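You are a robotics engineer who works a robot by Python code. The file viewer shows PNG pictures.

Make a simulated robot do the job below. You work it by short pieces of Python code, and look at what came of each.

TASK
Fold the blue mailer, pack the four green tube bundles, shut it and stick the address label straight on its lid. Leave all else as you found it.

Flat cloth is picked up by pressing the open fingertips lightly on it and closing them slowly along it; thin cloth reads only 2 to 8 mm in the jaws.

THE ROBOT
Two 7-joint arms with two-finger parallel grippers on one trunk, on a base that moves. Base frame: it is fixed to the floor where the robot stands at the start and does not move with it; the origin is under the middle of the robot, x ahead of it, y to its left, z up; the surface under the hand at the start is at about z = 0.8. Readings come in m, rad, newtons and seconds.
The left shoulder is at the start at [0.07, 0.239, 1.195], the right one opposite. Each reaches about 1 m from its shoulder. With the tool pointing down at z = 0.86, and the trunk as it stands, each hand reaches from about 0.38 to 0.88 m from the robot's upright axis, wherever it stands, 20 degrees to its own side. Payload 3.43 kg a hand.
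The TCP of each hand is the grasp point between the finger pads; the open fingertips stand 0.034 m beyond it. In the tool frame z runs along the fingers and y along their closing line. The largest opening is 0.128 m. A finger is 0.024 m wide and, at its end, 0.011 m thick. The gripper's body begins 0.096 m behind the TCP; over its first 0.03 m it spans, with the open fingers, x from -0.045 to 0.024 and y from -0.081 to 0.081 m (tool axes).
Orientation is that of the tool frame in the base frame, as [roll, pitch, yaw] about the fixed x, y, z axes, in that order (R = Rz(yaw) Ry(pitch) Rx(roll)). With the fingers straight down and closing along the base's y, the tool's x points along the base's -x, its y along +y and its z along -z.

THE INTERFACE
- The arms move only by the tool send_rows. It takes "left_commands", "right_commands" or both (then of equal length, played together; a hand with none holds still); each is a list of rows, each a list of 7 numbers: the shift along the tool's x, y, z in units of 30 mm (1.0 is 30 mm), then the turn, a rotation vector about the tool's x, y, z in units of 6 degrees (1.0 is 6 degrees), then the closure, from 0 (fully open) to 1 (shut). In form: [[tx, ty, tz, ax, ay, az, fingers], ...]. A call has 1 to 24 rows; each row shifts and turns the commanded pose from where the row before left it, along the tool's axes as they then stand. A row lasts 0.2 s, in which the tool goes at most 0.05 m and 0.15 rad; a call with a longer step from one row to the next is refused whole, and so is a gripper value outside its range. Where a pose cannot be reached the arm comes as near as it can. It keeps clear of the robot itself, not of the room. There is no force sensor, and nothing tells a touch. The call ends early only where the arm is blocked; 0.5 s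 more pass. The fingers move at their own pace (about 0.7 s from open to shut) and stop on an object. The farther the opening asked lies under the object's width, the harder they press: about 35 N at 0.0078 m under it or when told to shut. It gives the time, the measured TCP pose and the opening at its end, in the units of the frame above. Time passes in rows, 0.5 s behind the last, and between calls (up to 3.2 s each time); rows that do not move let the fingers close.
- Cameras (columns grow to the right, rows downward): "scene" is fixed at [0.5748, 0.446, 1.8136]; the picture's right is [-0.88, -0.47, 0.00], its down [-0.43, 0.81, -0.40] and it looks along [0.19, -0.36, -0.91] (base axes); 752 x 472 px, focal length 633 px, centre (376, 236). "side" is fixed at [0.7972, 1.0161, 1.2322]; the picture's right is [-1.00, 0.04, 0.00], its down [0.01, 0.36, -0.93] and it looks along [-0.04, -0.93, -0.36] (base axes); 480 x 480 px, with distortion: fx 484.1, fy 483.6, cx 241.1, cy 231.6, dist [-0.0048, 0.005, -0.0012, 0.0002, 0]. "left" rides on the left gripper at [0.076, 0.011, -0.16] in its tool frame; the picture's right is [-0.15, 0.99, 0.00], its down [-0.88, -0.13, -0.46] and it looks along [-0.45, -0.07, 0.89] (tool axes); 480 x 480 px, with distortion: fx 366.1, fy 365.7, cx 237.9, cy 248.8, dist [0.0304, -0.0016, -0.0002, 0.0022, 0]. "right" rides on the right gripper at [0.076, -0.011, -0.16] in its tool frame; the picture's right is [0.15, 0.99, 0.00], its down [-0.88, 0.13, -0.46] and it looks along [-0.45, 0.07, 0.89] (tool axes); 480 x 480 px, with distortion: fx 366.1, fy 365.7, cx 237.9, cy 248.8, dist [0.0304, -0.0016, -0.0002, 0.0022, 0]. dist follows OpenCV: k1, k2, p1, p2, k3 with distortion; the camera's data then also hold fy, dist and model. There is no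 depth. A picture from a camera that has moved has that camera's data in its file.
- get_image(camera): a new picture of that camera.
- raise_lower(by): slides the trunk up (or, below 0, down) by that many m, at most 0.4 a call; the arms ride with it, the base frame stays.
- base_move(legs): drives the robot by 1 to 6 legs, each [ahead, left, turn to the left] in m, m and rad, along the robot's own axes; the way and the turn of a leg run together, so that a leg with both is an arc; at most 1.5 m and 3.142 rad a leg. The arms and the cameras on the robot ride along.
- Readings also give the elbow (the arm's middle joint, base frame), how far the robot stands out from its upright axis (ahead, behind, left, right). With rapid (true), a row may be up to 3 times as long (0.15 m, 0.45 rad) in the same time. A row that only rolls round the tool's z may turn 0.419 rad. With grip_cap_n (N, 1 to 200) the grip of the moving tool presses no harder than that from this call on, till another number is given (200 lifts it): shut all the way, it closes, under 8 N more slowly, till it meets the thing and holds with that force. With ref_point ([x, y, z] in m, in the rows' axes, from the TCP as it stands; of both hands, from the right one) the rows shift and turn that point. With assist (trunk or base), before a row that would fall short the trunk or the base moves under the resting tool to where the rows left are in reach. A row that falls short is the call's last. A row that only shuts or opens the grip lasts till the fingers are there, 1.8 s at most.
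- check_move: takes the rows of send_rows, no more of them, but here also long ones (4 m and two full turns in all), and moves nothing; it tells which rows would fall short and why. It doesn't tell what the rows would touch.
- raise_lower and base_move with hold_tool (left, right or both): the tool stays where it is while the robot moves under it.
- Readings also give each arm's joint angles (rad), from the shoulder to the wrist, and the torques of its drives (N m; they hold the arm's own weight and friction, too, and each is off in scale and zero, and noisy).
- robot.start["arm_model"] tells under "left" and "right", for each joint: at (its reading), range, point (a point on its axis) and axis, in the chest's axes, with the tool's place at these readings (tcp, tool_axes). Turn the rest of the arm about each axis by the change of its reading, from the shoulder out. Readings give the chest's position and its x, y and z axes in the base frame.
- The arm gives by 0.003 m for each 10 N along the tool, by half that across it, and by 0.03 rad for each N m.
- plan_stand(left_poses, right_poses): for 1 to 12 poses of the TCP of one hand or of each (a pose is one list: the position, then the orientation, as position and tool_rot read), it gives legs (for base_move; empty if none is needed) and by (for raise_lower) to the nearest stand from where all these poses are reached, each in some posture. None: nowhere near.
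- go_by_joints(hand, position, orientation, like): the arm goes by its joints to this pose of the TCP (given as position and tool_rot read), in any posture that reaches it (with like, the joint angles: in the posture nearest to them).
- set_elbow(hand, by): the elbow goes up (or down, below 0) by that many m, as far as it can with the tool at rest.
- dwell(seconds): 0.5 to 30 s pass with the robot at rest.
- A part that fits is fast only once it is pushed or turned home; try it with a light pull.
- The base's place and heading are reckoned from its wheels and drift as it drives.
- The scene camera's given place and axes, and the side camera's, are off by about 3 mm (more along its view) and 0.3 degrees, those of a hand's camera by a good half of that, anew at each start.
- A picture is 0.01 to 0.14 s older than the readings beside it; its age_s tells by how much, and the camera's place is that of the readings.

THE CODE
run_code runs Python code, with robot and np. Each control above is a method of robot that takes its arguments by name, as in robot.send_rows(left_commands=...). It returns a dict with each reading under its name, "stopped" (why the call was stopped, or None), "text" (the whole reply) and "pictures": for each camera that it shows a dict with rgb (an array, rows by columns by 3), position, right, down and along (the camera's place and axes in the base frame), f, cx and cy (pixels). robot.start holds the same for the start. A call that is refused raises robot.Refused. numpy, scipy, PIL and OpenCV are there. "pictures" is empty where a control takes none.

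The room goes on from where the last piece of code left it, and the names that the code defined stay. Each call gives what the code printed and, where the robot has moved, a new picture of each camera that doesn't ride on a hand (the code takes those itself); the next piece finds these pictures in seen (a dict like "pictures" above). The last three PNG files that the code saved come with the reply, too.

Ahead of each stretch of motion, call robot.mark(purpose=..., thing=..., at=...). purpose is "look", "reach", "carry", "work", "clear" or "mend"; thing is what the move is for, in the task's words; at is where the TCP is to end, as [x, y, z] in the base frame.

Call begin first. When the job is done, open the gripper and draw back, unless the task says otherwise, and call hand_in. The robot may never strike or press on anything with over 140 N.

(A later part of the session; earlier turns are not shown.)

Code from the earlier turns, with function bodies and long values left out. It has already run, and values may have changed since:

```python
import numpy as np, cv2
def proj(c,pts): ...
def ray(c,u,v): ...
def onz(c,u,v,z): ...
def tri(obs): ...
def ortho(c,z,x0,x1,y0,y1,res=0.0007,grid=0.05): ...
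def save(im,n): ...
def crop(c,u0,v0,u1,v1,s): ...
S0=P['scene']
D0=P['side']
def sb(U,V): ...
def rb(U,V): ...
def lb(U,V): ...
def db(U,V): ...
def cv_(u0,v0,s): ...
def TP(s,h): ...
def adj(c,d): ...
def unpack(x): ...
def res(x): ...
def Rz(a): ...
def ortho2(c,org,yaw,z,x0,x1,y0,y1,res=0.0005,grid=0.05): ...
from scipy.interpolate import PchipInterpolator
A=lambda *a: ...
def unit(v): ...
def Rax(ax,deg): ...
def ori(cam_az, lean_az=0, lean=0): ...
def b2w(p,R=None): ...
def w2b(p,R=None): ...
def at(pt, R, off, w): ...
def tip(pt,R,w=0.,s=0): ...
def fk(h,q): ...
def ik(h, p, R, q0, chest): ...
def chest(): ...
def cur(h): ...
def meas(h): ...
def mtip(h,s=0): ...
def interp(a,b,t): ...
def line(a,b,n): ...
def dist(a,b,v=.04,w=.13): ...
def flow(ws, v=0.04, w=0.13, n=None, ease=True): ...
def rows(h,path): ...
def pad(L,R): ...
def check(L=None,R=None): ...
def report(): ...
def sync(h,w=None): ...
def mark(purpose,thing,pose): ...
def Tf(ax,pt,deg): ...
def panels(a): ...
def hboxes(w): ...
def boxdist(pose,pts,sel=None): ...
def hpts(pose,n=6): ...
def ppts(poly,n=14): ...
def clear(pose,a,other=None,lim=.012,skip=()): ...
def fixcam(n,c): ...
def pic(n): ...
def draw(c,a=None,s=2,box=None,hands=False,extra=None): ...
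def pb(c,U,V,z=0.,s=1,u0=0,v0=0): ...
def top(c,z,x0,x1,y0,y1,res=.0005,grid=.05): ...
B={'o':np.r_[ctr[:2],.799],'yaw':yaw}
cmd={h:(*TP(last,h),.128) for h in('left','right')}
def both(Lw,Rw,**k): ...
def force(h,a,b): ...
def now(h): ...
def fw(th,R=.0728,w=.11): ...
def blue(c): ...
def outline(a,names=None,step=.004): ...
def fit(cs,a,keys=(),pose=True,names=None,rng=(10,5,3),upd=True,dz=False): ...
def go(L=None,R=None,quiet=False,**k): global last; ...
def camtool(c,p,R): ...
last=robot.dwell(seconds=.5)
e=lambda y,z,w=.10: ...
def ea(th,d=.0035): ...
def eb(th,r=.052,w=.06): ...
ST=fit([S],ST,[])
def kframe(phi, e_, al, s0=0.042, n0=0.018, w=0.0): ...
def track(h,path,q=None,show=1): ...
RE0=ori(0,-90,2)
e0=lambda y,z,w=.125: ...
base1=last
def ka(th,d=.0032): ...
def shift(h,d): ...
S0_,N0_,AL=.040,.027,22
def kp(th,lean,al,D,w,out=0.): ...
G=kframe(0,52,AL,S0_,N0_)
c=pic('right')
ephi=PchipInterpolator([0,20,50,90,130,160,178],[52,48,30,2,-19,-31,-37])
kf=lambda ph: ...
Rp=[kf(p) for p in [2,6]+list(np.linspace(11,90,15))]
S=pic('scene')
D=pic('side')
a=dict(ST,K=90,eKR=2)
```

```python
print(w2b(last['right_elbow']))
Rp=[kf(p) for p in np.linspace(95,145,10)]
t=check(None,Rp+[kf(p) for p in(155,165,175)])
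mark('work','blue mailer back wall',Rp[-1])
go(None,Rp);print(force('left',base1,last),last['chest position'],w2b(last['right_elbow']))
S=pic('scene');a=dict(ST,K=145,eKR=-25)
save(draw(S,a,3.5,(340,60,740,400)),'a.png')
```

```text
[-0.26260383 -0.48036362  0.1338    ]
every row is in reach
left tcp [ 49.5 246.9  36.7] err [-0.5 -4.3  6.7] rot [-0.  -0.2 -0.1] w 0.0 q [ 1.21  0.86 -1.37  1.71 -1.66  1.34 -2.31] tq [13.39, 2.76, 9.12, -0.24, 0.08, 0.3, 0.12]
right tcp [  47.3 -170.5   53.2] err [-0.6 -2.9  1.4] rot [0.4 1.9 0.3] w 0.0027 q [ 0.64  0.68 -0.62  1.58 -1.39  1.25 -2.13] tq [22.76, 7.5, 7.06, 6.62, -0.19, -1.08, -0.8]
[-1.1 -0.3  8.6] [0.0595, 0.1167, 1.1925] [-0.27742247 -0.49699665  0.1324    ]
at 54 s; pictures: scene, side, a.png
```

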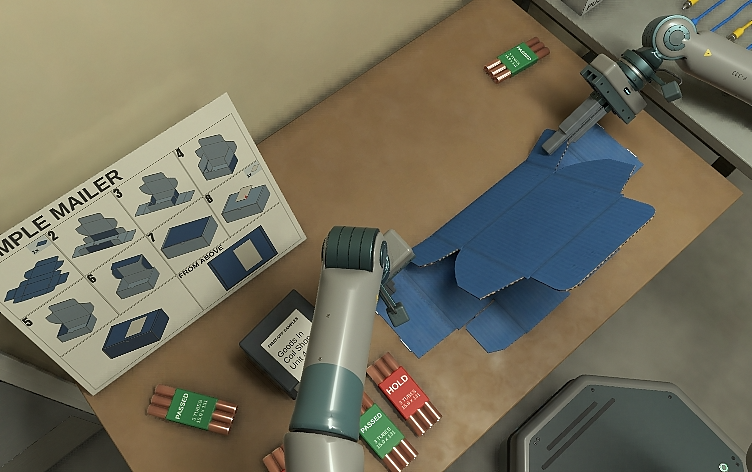

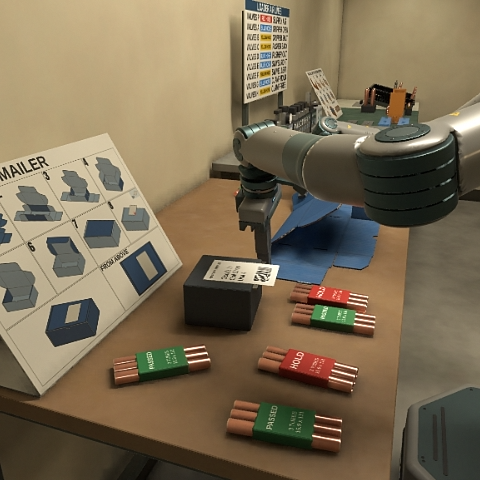

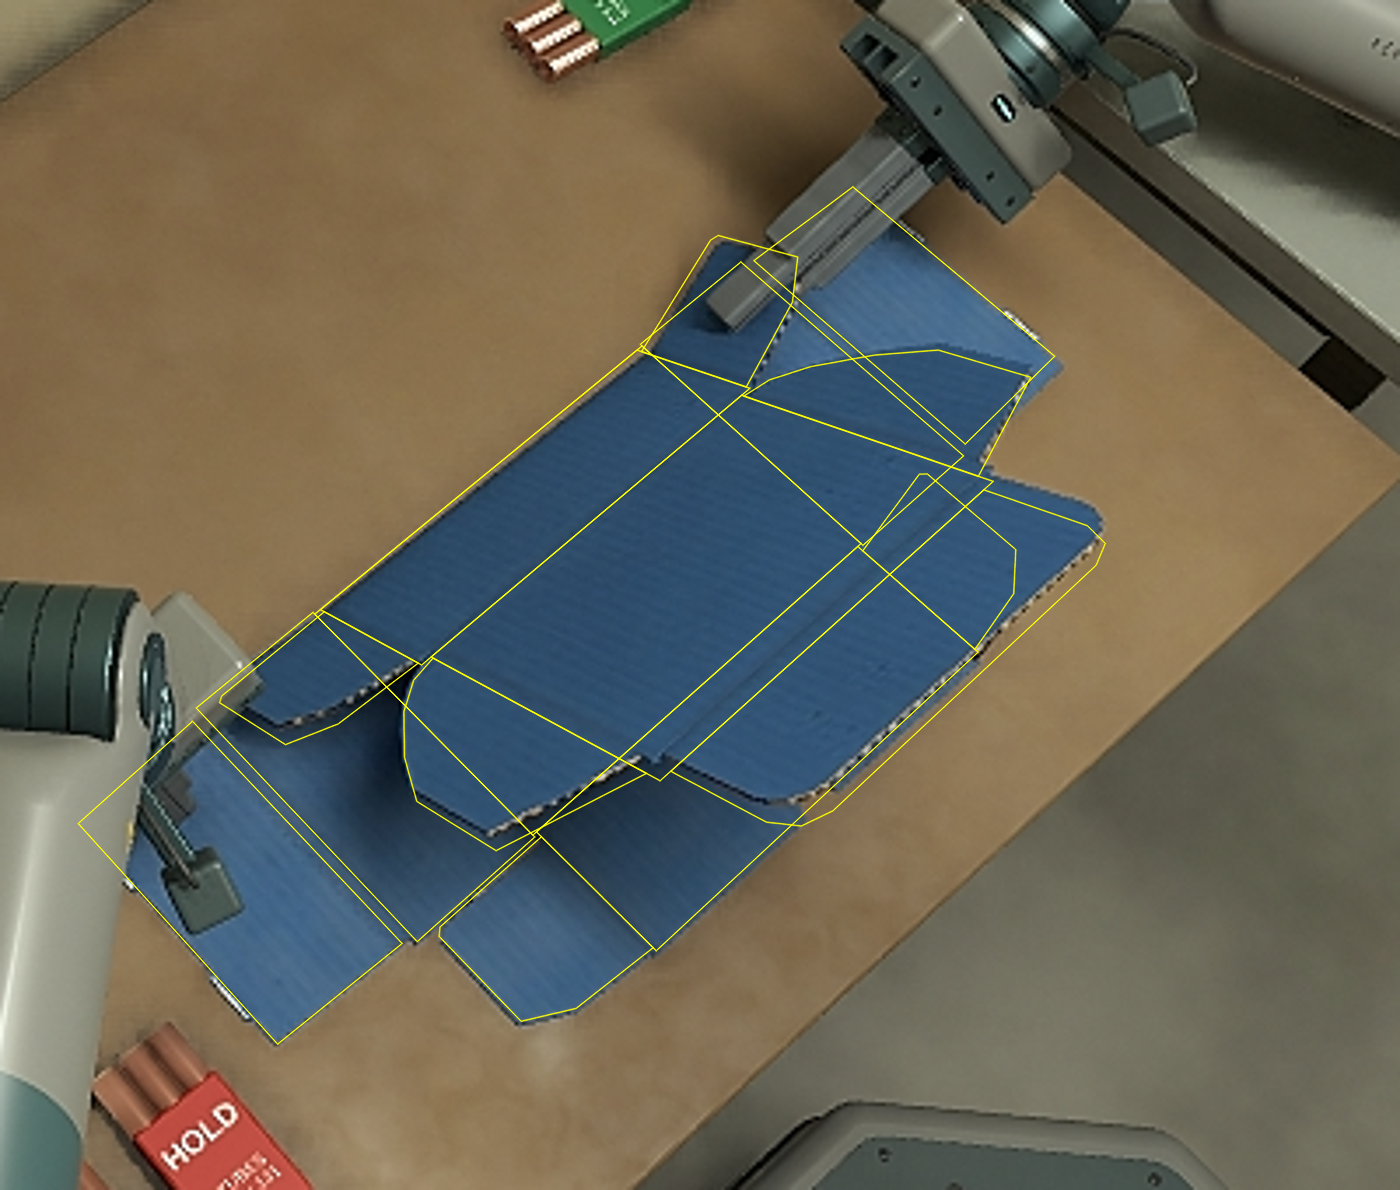

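```python
Sc=fixcam('scene',S0);Dc=fixcam('side',D0)
# near top edge of the neighbouring table: a line in both pictures
s1,s2=sb(1335,3)[1:],sb(1878,388)[1:]
n=np.cross(ray(Sc,*s1),ray(Sc,*s2))
for U,V in((640,488),(900,508),(1195,527)):
    d=ray(Dc,*db(U,V)[1:]);t=(n@(Sc['position']-Dc['position']))/(n@d);print(w2b(Dc['position']+t*d).round(3))
save(crop(D0,200,140,440,210,7),'a.png');save(crop(S0,490,0,752,200,5),'b.png')
a=fit([S],dict(ST,K=139,eKR=-25),['K'],upd=False,rng=(8,5,3))
```

```text
[ 0.393 -0.358  0.056]
[ 0.108 -0.381  0.051]
[-0.191 -0.4    0.05 ]
fit d(mm) [-3.2  0.3] dyaw -0.75 dz 0.0 {'K': np.float64(141.4)} [346] med 0.1
at 54 s; pictures: a.png, b.png
```

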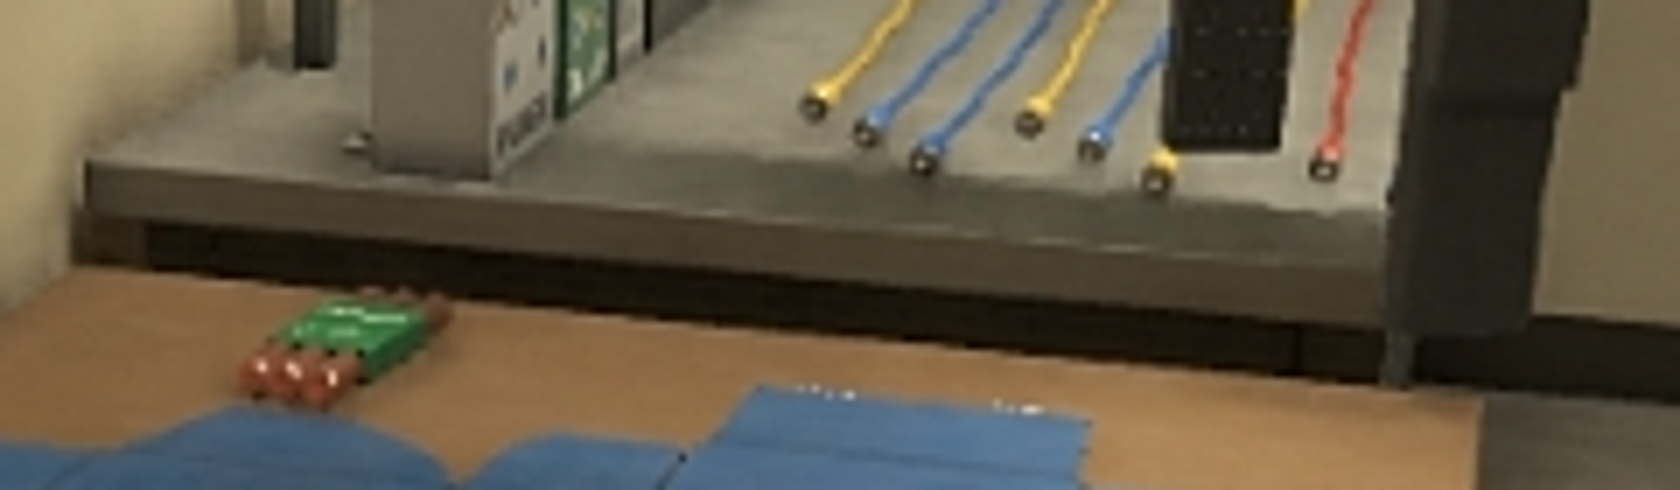

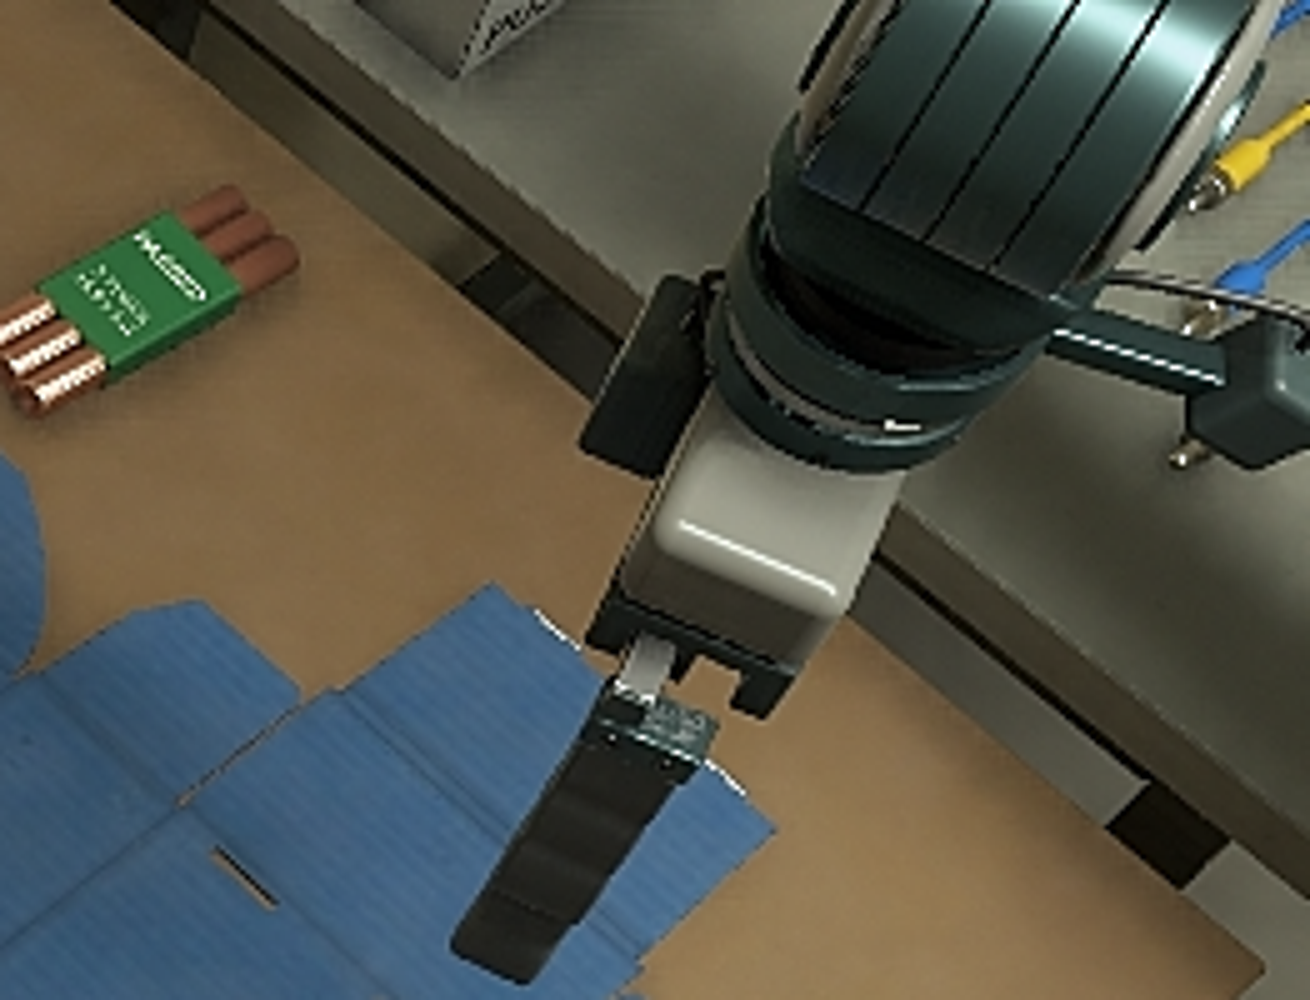

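```python
def kf2(ph):
    p=kf(ph);return (p[0]+A(0.002,0,0),p[1],p[2])
Rp=[kf2(p) for p in np.linspace(150,176,7)]
mark('work','blue mailer back wall',Rp[-1])
go(None,Rp);print(force('left',base1,last),last['chest position'],w2b(last['right_elbow']))
S=pic('scene');a=dict(ST,K=170,eKR=-36,lid=-25)
save(draw(S,None,3.5,(340,60,740,400)),'a.png');save(draw(pic('side'),None,7,(220,160,420,300)),'b.png');save(draw(pic('right'),None,2),'c.png')
```

```text
left tcp [ 51.  249.4  37.7] err [ 1.  -1.8  7.7] rot [ 0.2 -0.3 -0.1] w 0.0 q [ 1.21  0.86 -1.37  1.71 -1.66  1.34 -2.31] tq [13.43, 1.82, 9.17, 0.15, 0.63, 0.1, 0.06]
right tcp [  30.8 -169.1   49. ] err [ 2.3 -7.3  9.7] rot [1.4 2.8 0.2] w 0.0133 q [ 0.51  0.76 -0.61  1.86 -1.68  1.   -2.36] tq [10.23, 6.06, -0.57, 5.32, -1.71, 1.14, -1.41]
[-0.2  1.3  8. ] [0.0572, 0.1173, 1.1929] [-0.3274041  -0.52408794  0.125     ]
at 56 s; pictures: scene, side, a.png, b.png, c.png
```

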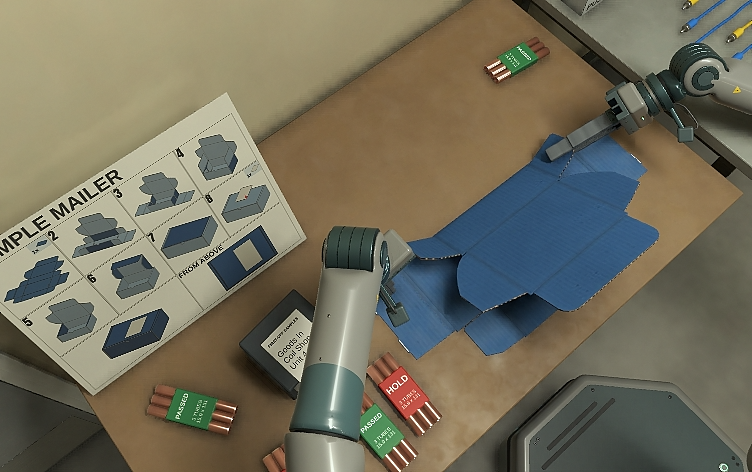

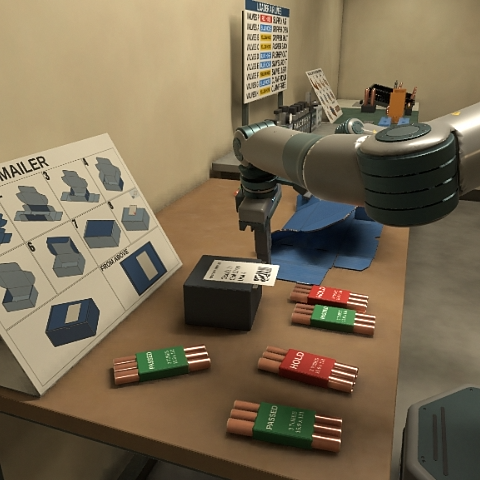

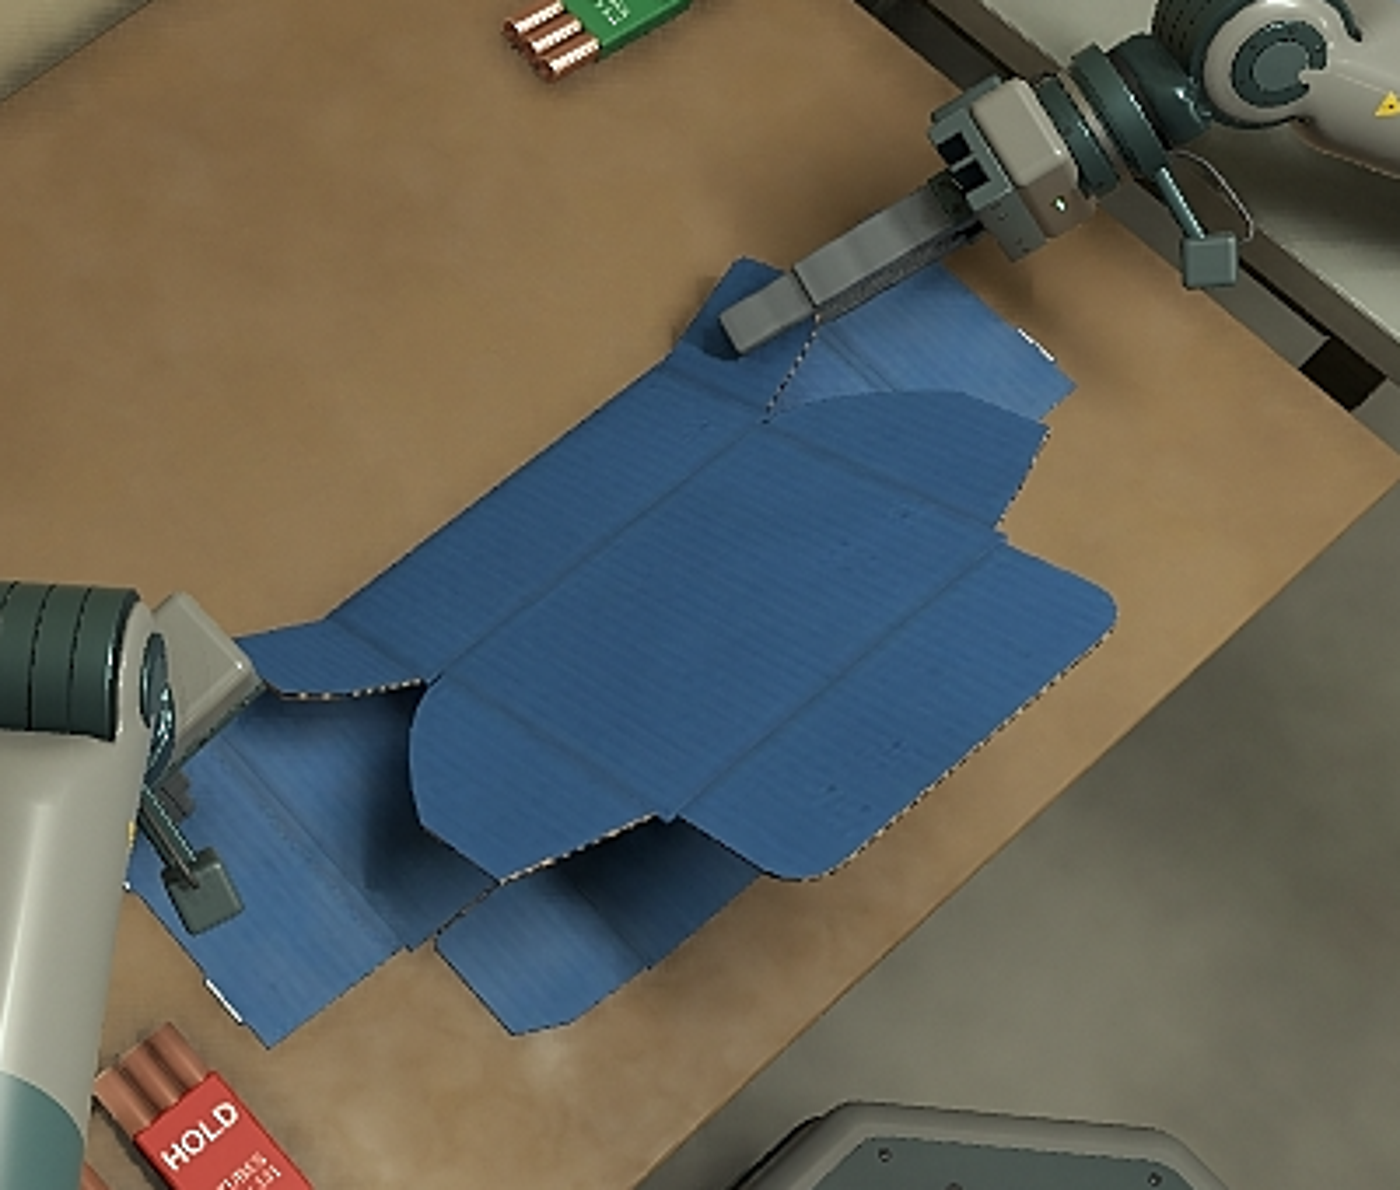

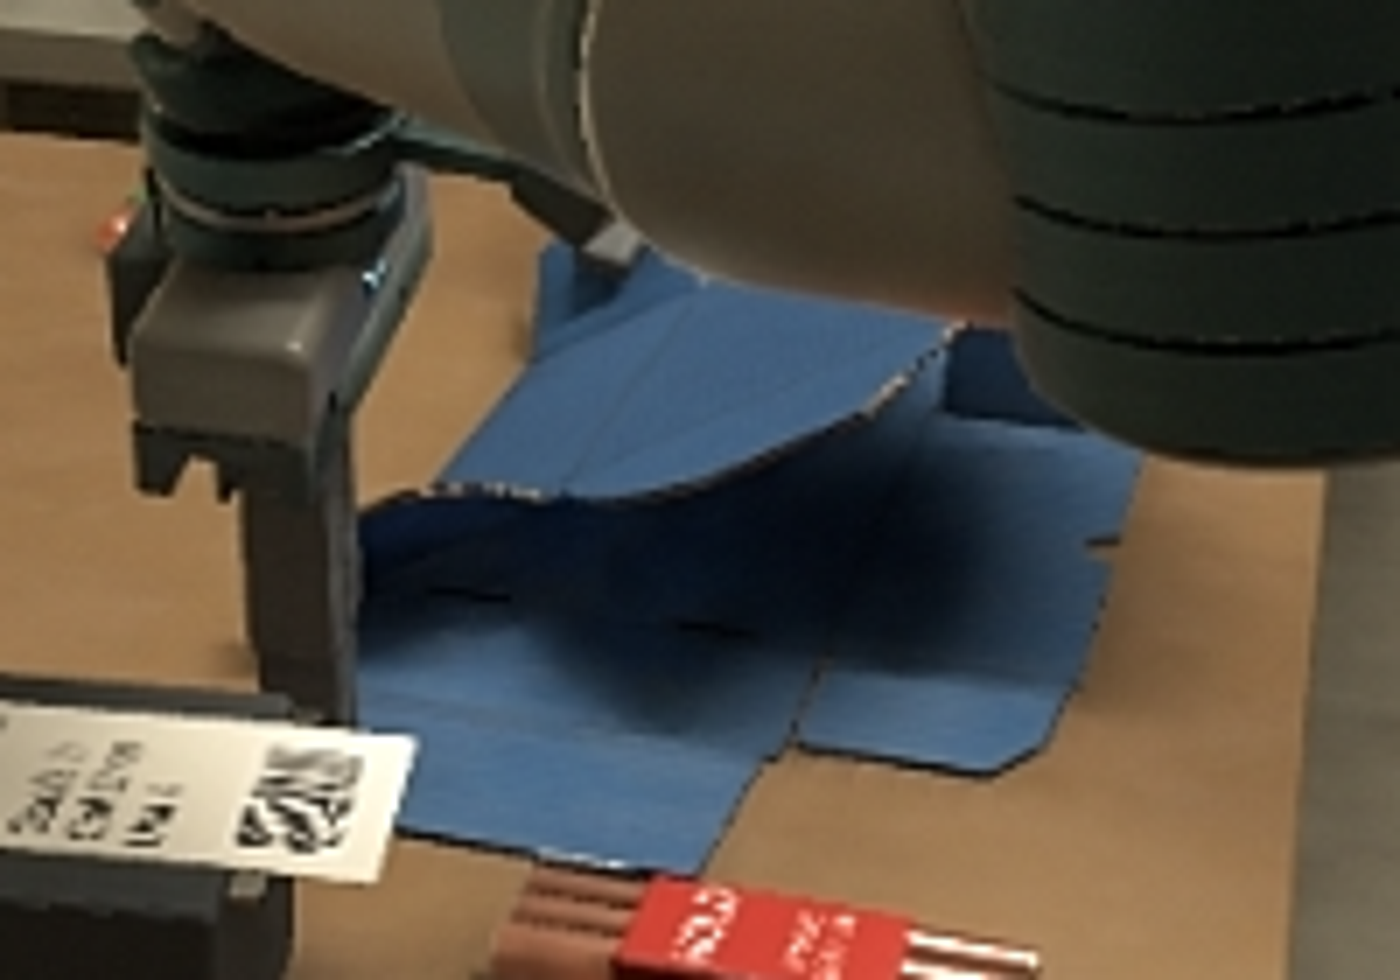

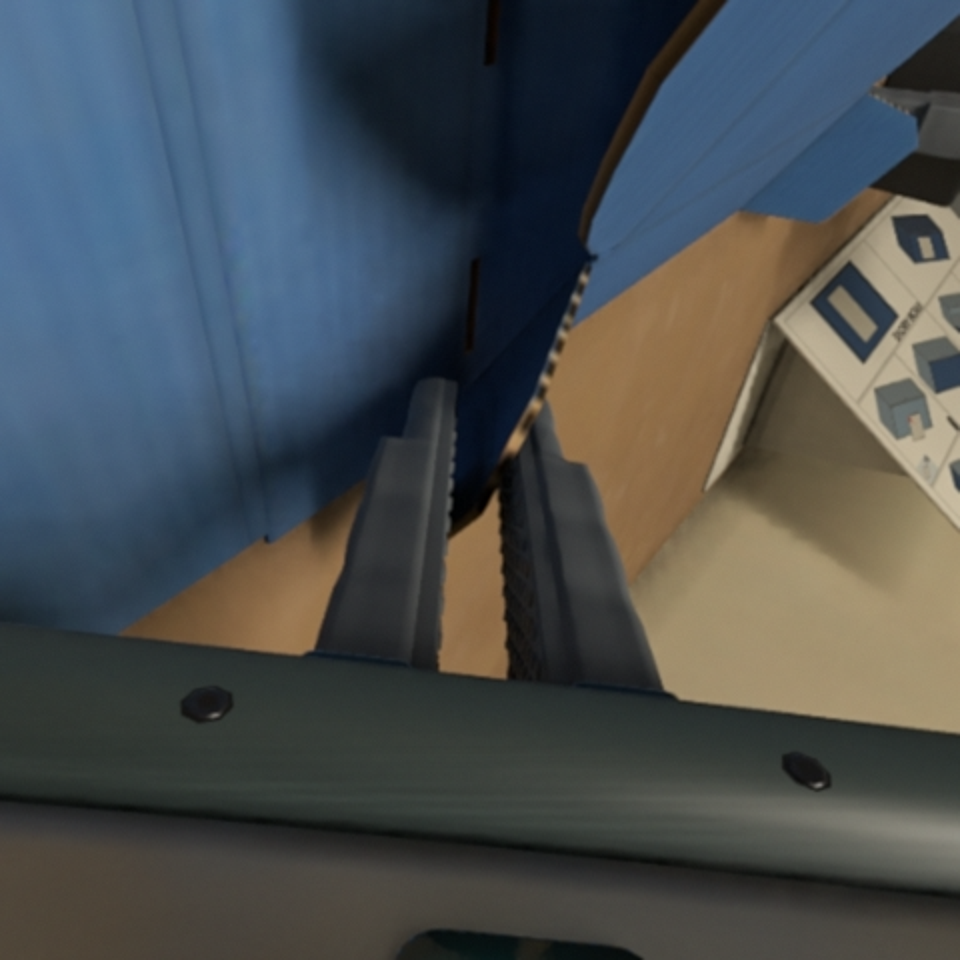

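```python
D=pic('side')
a=fit([S,D],dict(ST,K=155,eKR=-30,lid=-3,eKL=-25),['K','lid','eKL','eKR','dR'],upd=False,rng=(12,8,5,3))
Bk=dict(B);a=fit([S,D],a,['K','lid','eKL','eKR','dR'],rng=(12,8,5,3))
save(draw(S,a,3.5,(340,60,740,400)),'a.png');save(draw(D,a,7,(220,160,420,300)),'b.png');Bn=dict(B);B=Bk
```

```text
fit d(mm) [-9.   2.6] dyaw -2.06 dz -0.0 {'K': np.float64(150.8), 'lid': np.float64(-2.8), 'eKL': np.float64(-26.6), 'eKR': np.float64(-25.6), 'dR': np.float64(-0.8)} [347, 232] med 0.2
fit d(mm) [-9.   2.7] dyaw -2.07 dz -0.0 {'K': np.float64(149.5), 'lid': np.float64(-1.1), 'eKL': np.float64(-25.6), 'eKR': np.float64(-24.9), 'dR': np.float64(0.1)} [347, 230] med 0.2
at 56 s; pictures: a.png, b.png
```

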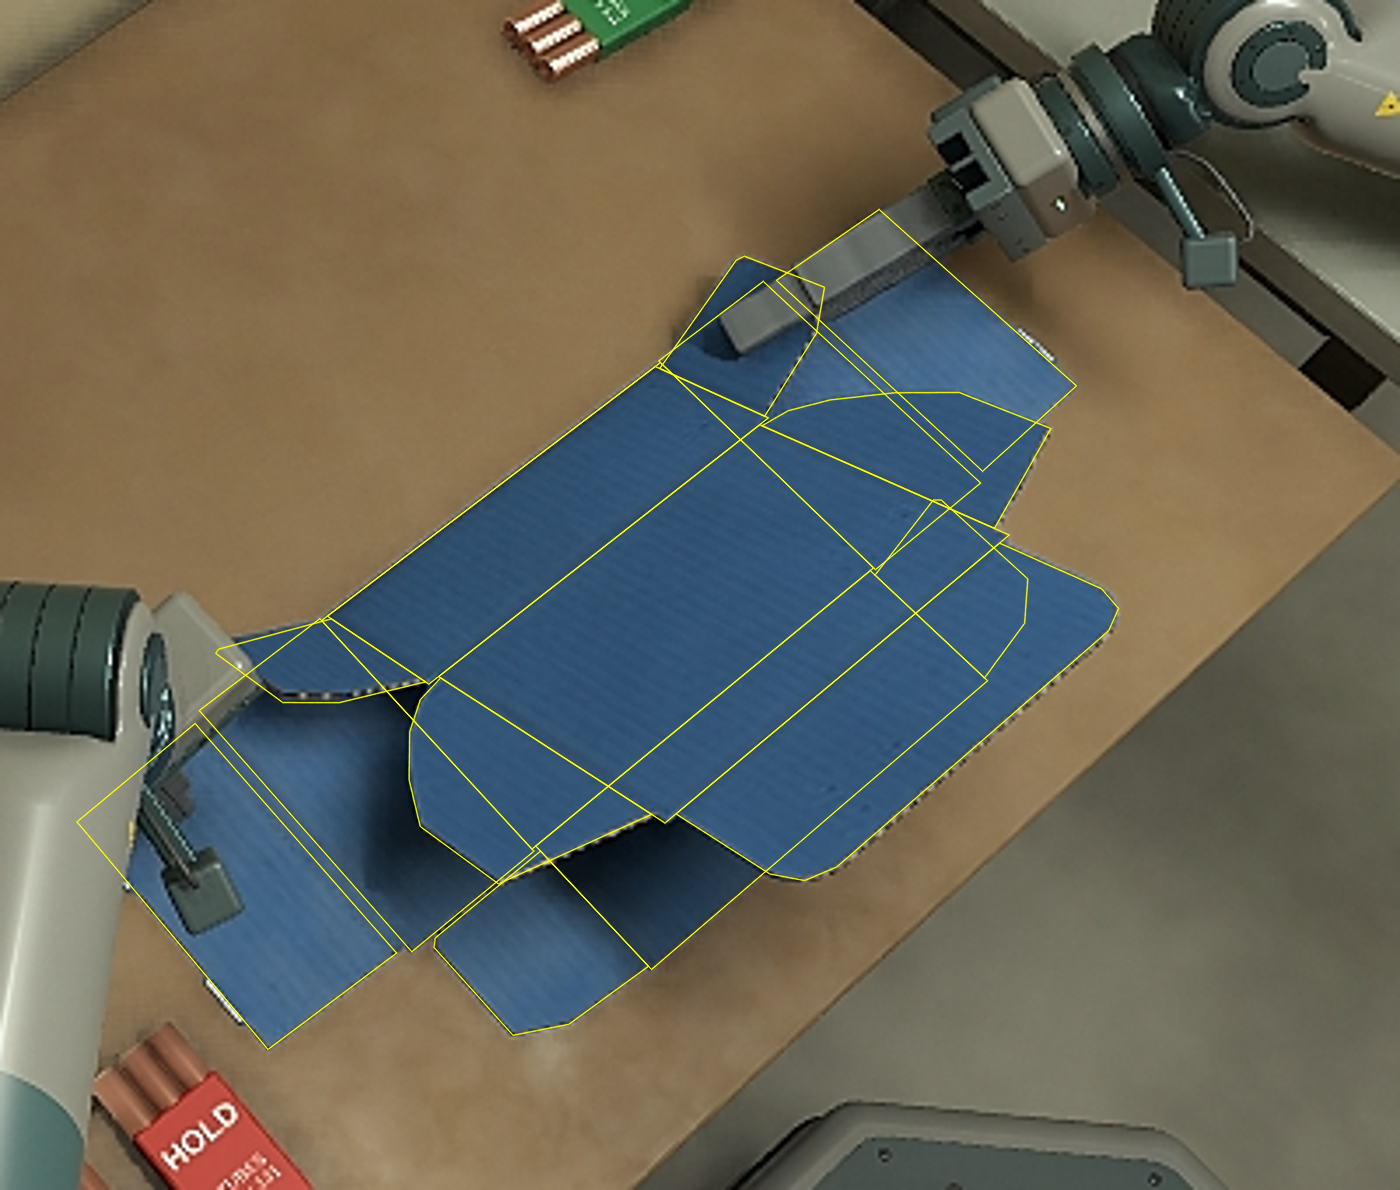

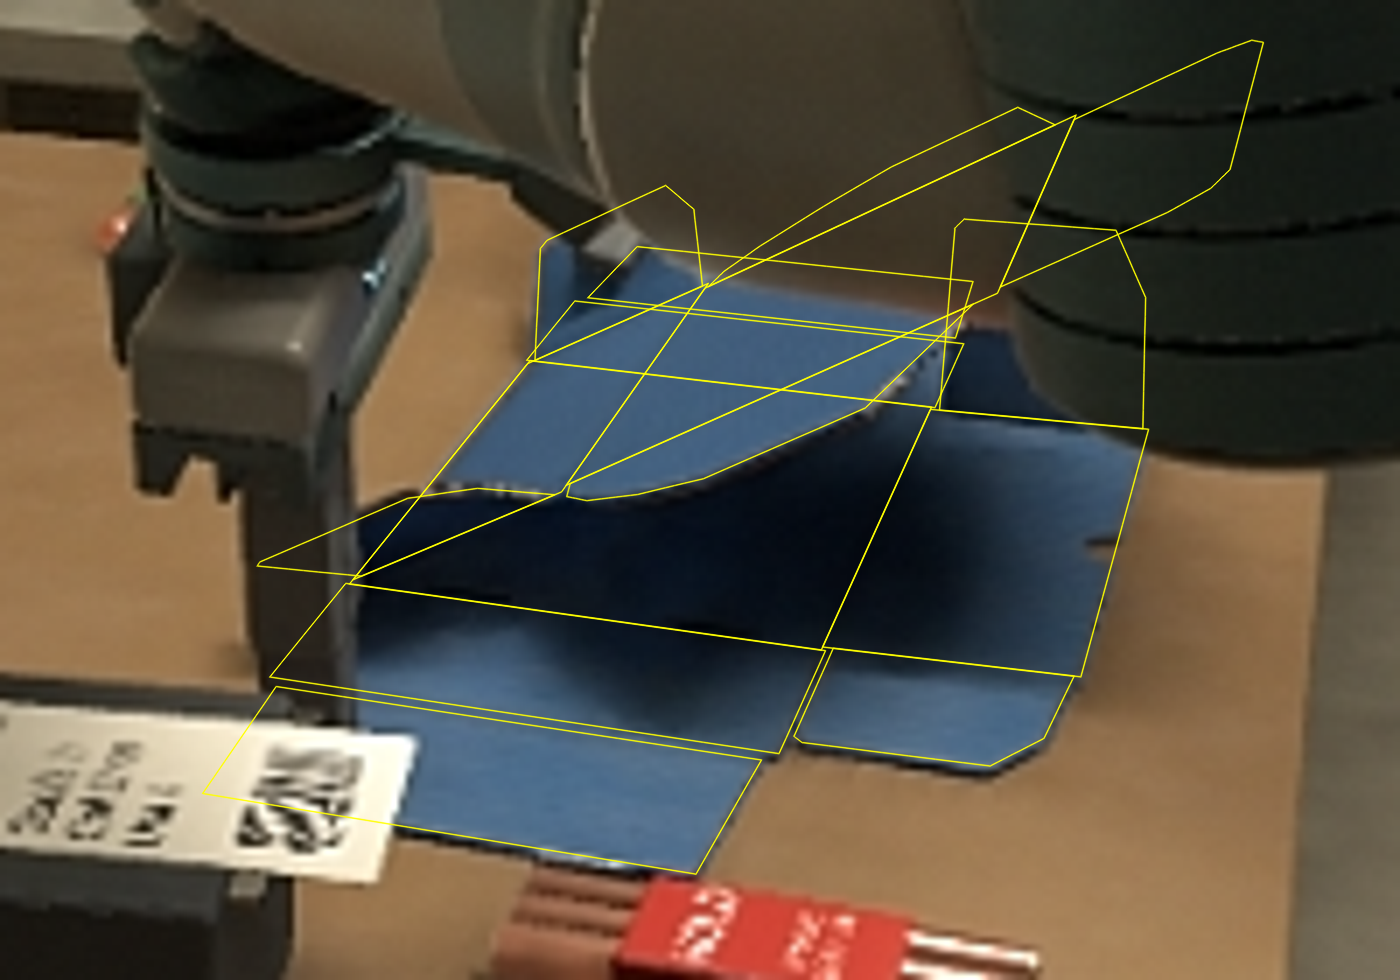

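```python
Rp=[kf(p) for p in list(np.linspace(170,83,15))+[79]]
mark('work','blue mailer back wall',Rp[-1])
go(None,Rp);print(force('left',base1,last),last['chest position'],w2b(last['right_elbow']))
S=pic('scene');D=pic('side')
a=fit([S],dict(ST,K=79,eKR=9,lid=-1,eKL=-10),[],names=['OR','IR','IL','F','eFL','eFR'],rng=(10,5,3))
a=fit([S,D],a,['K','lid','eKL','eFR'],pose=False,rng=(10,5,3))
save(draw(S,a,3.5,(320,20,700,380)),'a.png')
```

```text
left tcp [ 51.2 249.1  37.7] err [ 1.2 -2.1  7.7] rot [-0.2 -0.4  0. ] w 0.0 q [ 1.2   0.86 -1.37  1.71 -1.66  1.33 -2.3 ] tq [12.85, 2.89, 8.56, -0.4, 0.06, 0.41, -0.19]
right tcp [  77.6 -173.2   52.2] err [ 0.  -0.7 -2.4] rot [-0.4 -0.1  0.2] w 0.0021 q [ 0.69  0.67 -0.68  1.4  -1.17  1.19 -1.09] tq [24.74, 8.67, 10.71, 5.52, 1.95, -1.35, 0.04]
[-0.9 -0.5  9.5] [0.0602, 0.1181, 1.1941] [-0.26629393 -0.49049393  0.1407    ]
fit d(mm) [ 1.2 -0.1] dyaw 0.17 dz 0.0 {} [193] med 0.21
fit d(mm) [0. 0.] dyaw 0.0 dz 0.0 {'K': np.float64(80.6), 'lid': np.float64(-1.2), 'eKL': np.float64(-15.5), 'eFR': np.float64(77.9)} [297, 115] med 0.32
at 59 s; pictures: scene, side, a.png
```

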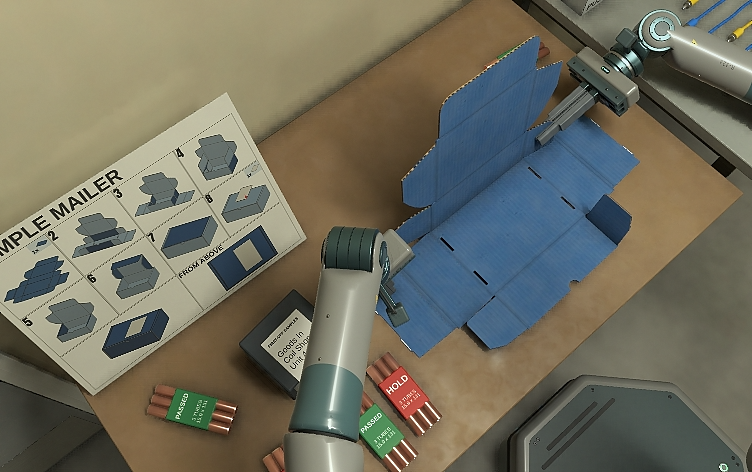

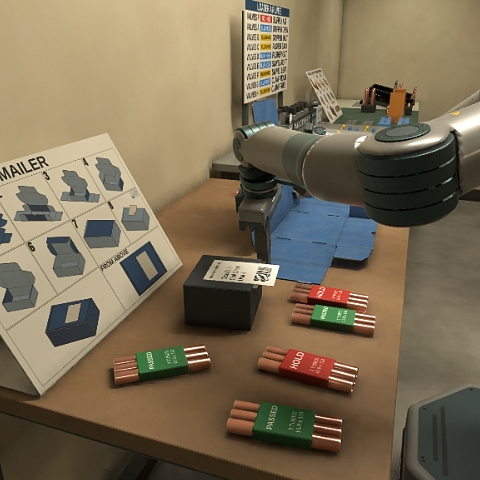

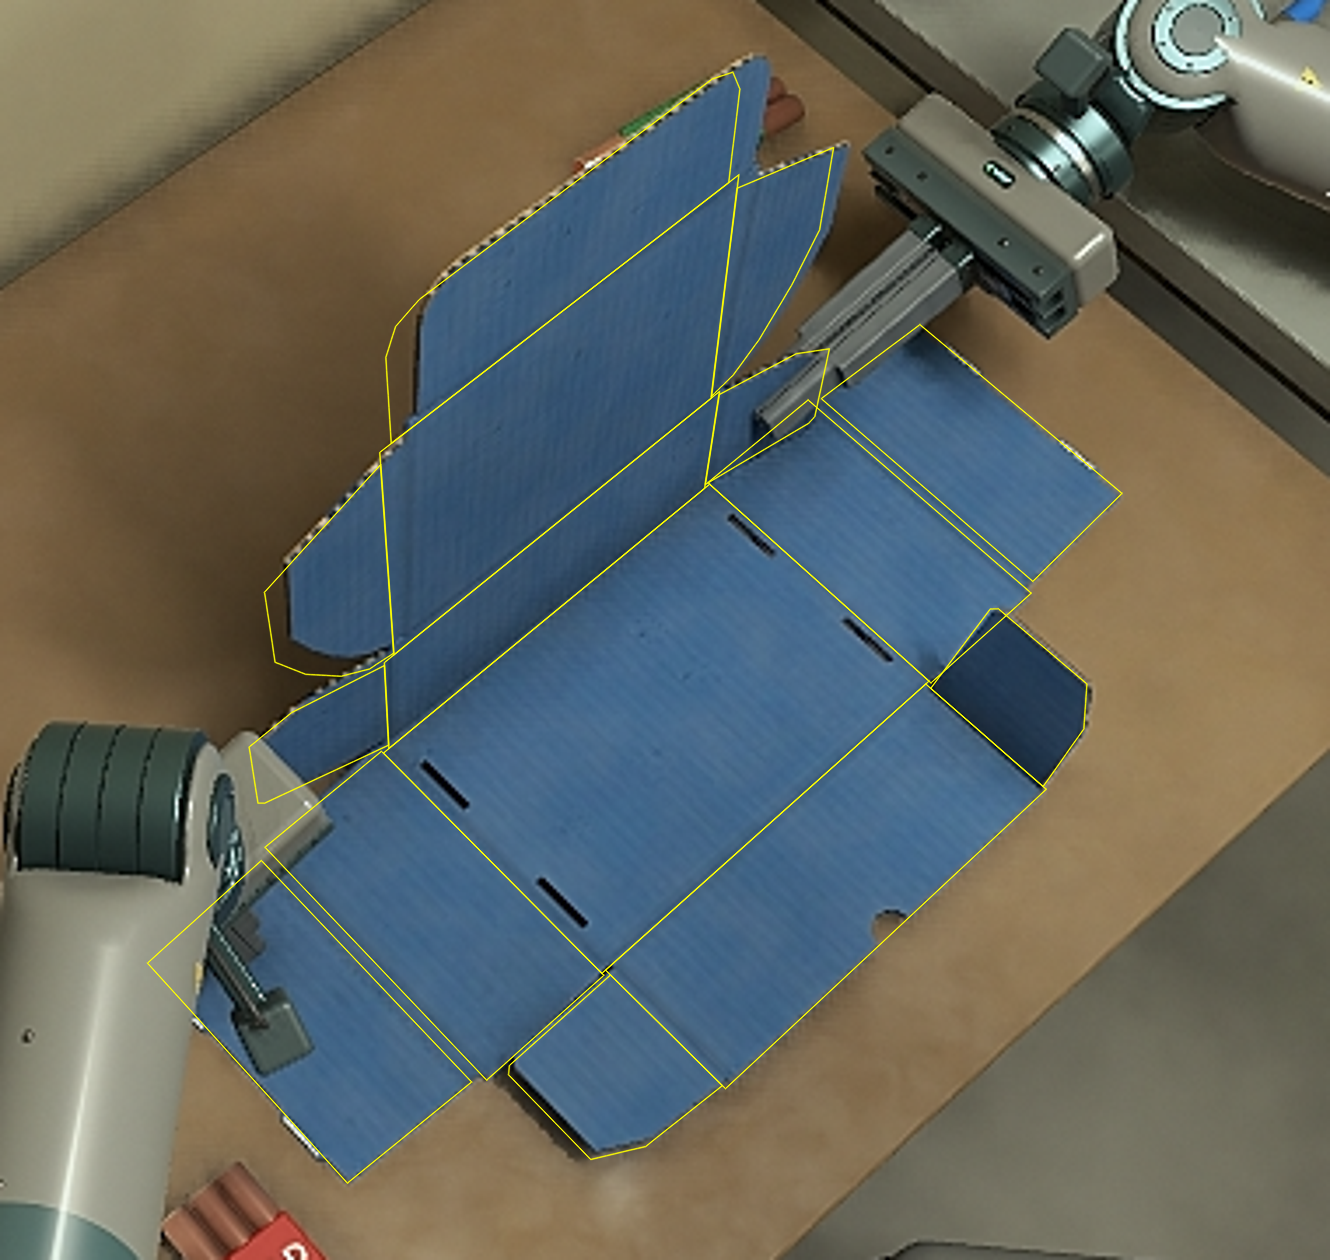

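```python
p=cur('right');Rp=[(p[0],p[1],.02),(p[0],p[1],.035)]
RH=ori(180,90,28)
Lp=flow([cur('left'),tip([.045,.235,.03],ori(180,90,15),0),tip([.0,.085,.035],RH,0),tip([-.003,.072,.012],RH,0)],v=.028)
Lp+=[tip([-.003,.072,.004],RH,0),tip([-.003,.072,-.002],RH,0)]
a=dict(ST,K=76,lid=-1,eKL=-13)
print([clear(p,a,lim=.03) for p in Lp[::2]])
mark('reach','blue mailer',Lp[-1])
go(Lp,Rp)
S=pic('scene');D=pic('side')
a=fit([S],a,[],names=['OR','IR','IL','OL','F','eFL'],rng=(10,5,3))
a=fit([S,D],a,['K','lid','eKL','eFR','eKR'],pose=False,rng=(10,5,3))
save(draw(S,a,3.5,(320,20,700,380)),'a.png');save(draw(pic('right'),a,2),'b.png')
```

```text
[{'IL': ('tip+', np.float64(12.9)), 'zmin': np.float64(13.9)}, {'IL': ('tip+', np.float64(27.1)), 'zmin': np.float64(28.1)}, {'OL': ('tip+', np.float64(28.1)), 'zmin': np.float64(29.1)}, {'base': ('tip+', np.float64(28.9)), 'zmin': np.float64(29.7)}, {'base': ('tip+', np.float64(5.8)), 'zmin': np.float64(6.8)}, {'base': ('tip+', np.float64(-3.5)), 'OL': ('fin+', np.float64(24.6)), 'zmin': np.float64(-7.2)}]
left tcp [-3.3 85.1 36.3] err [-0.3 -2.8  8.3] rot [-0.3 -0.2  0.2] w 0.0 q [ 1.12  0.72 -1.35  1.89 -1.72  1.14 -2.03] tq [12.33, 2.91, 6.96, -1.06, -0.28, 0.88, -0.07]
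right tcp [  77.1 -173.9   53.7] err [ 1.3 -1.2 -0.9] rot [ 0.1 -0.1 -0.1] w 0.035 q [ 0.69  0.66 -0.68  1.4  -1.17  1.19 -1.09] tq [23.05, 7.3, 8.27, 5.54, 0.52, -0.39, 0.04]
fit d(mm) [-0.3 -0.8] dyaw 0.14 dz 0.0 {} [171] med 0.12
fit d(mm) [0. 0.] dyaw 0.0 dz 0.0 {'K': np.float64(75.6), 'lid': np.float64(0.1), 'eKL': np.float64(-10.1), 'eFR': np.float64(81.5), 'eKR': np.float64(4.0)} [359, 179] med 0.25
at 63 s; pictures: scene, side, a.png, b.png
```

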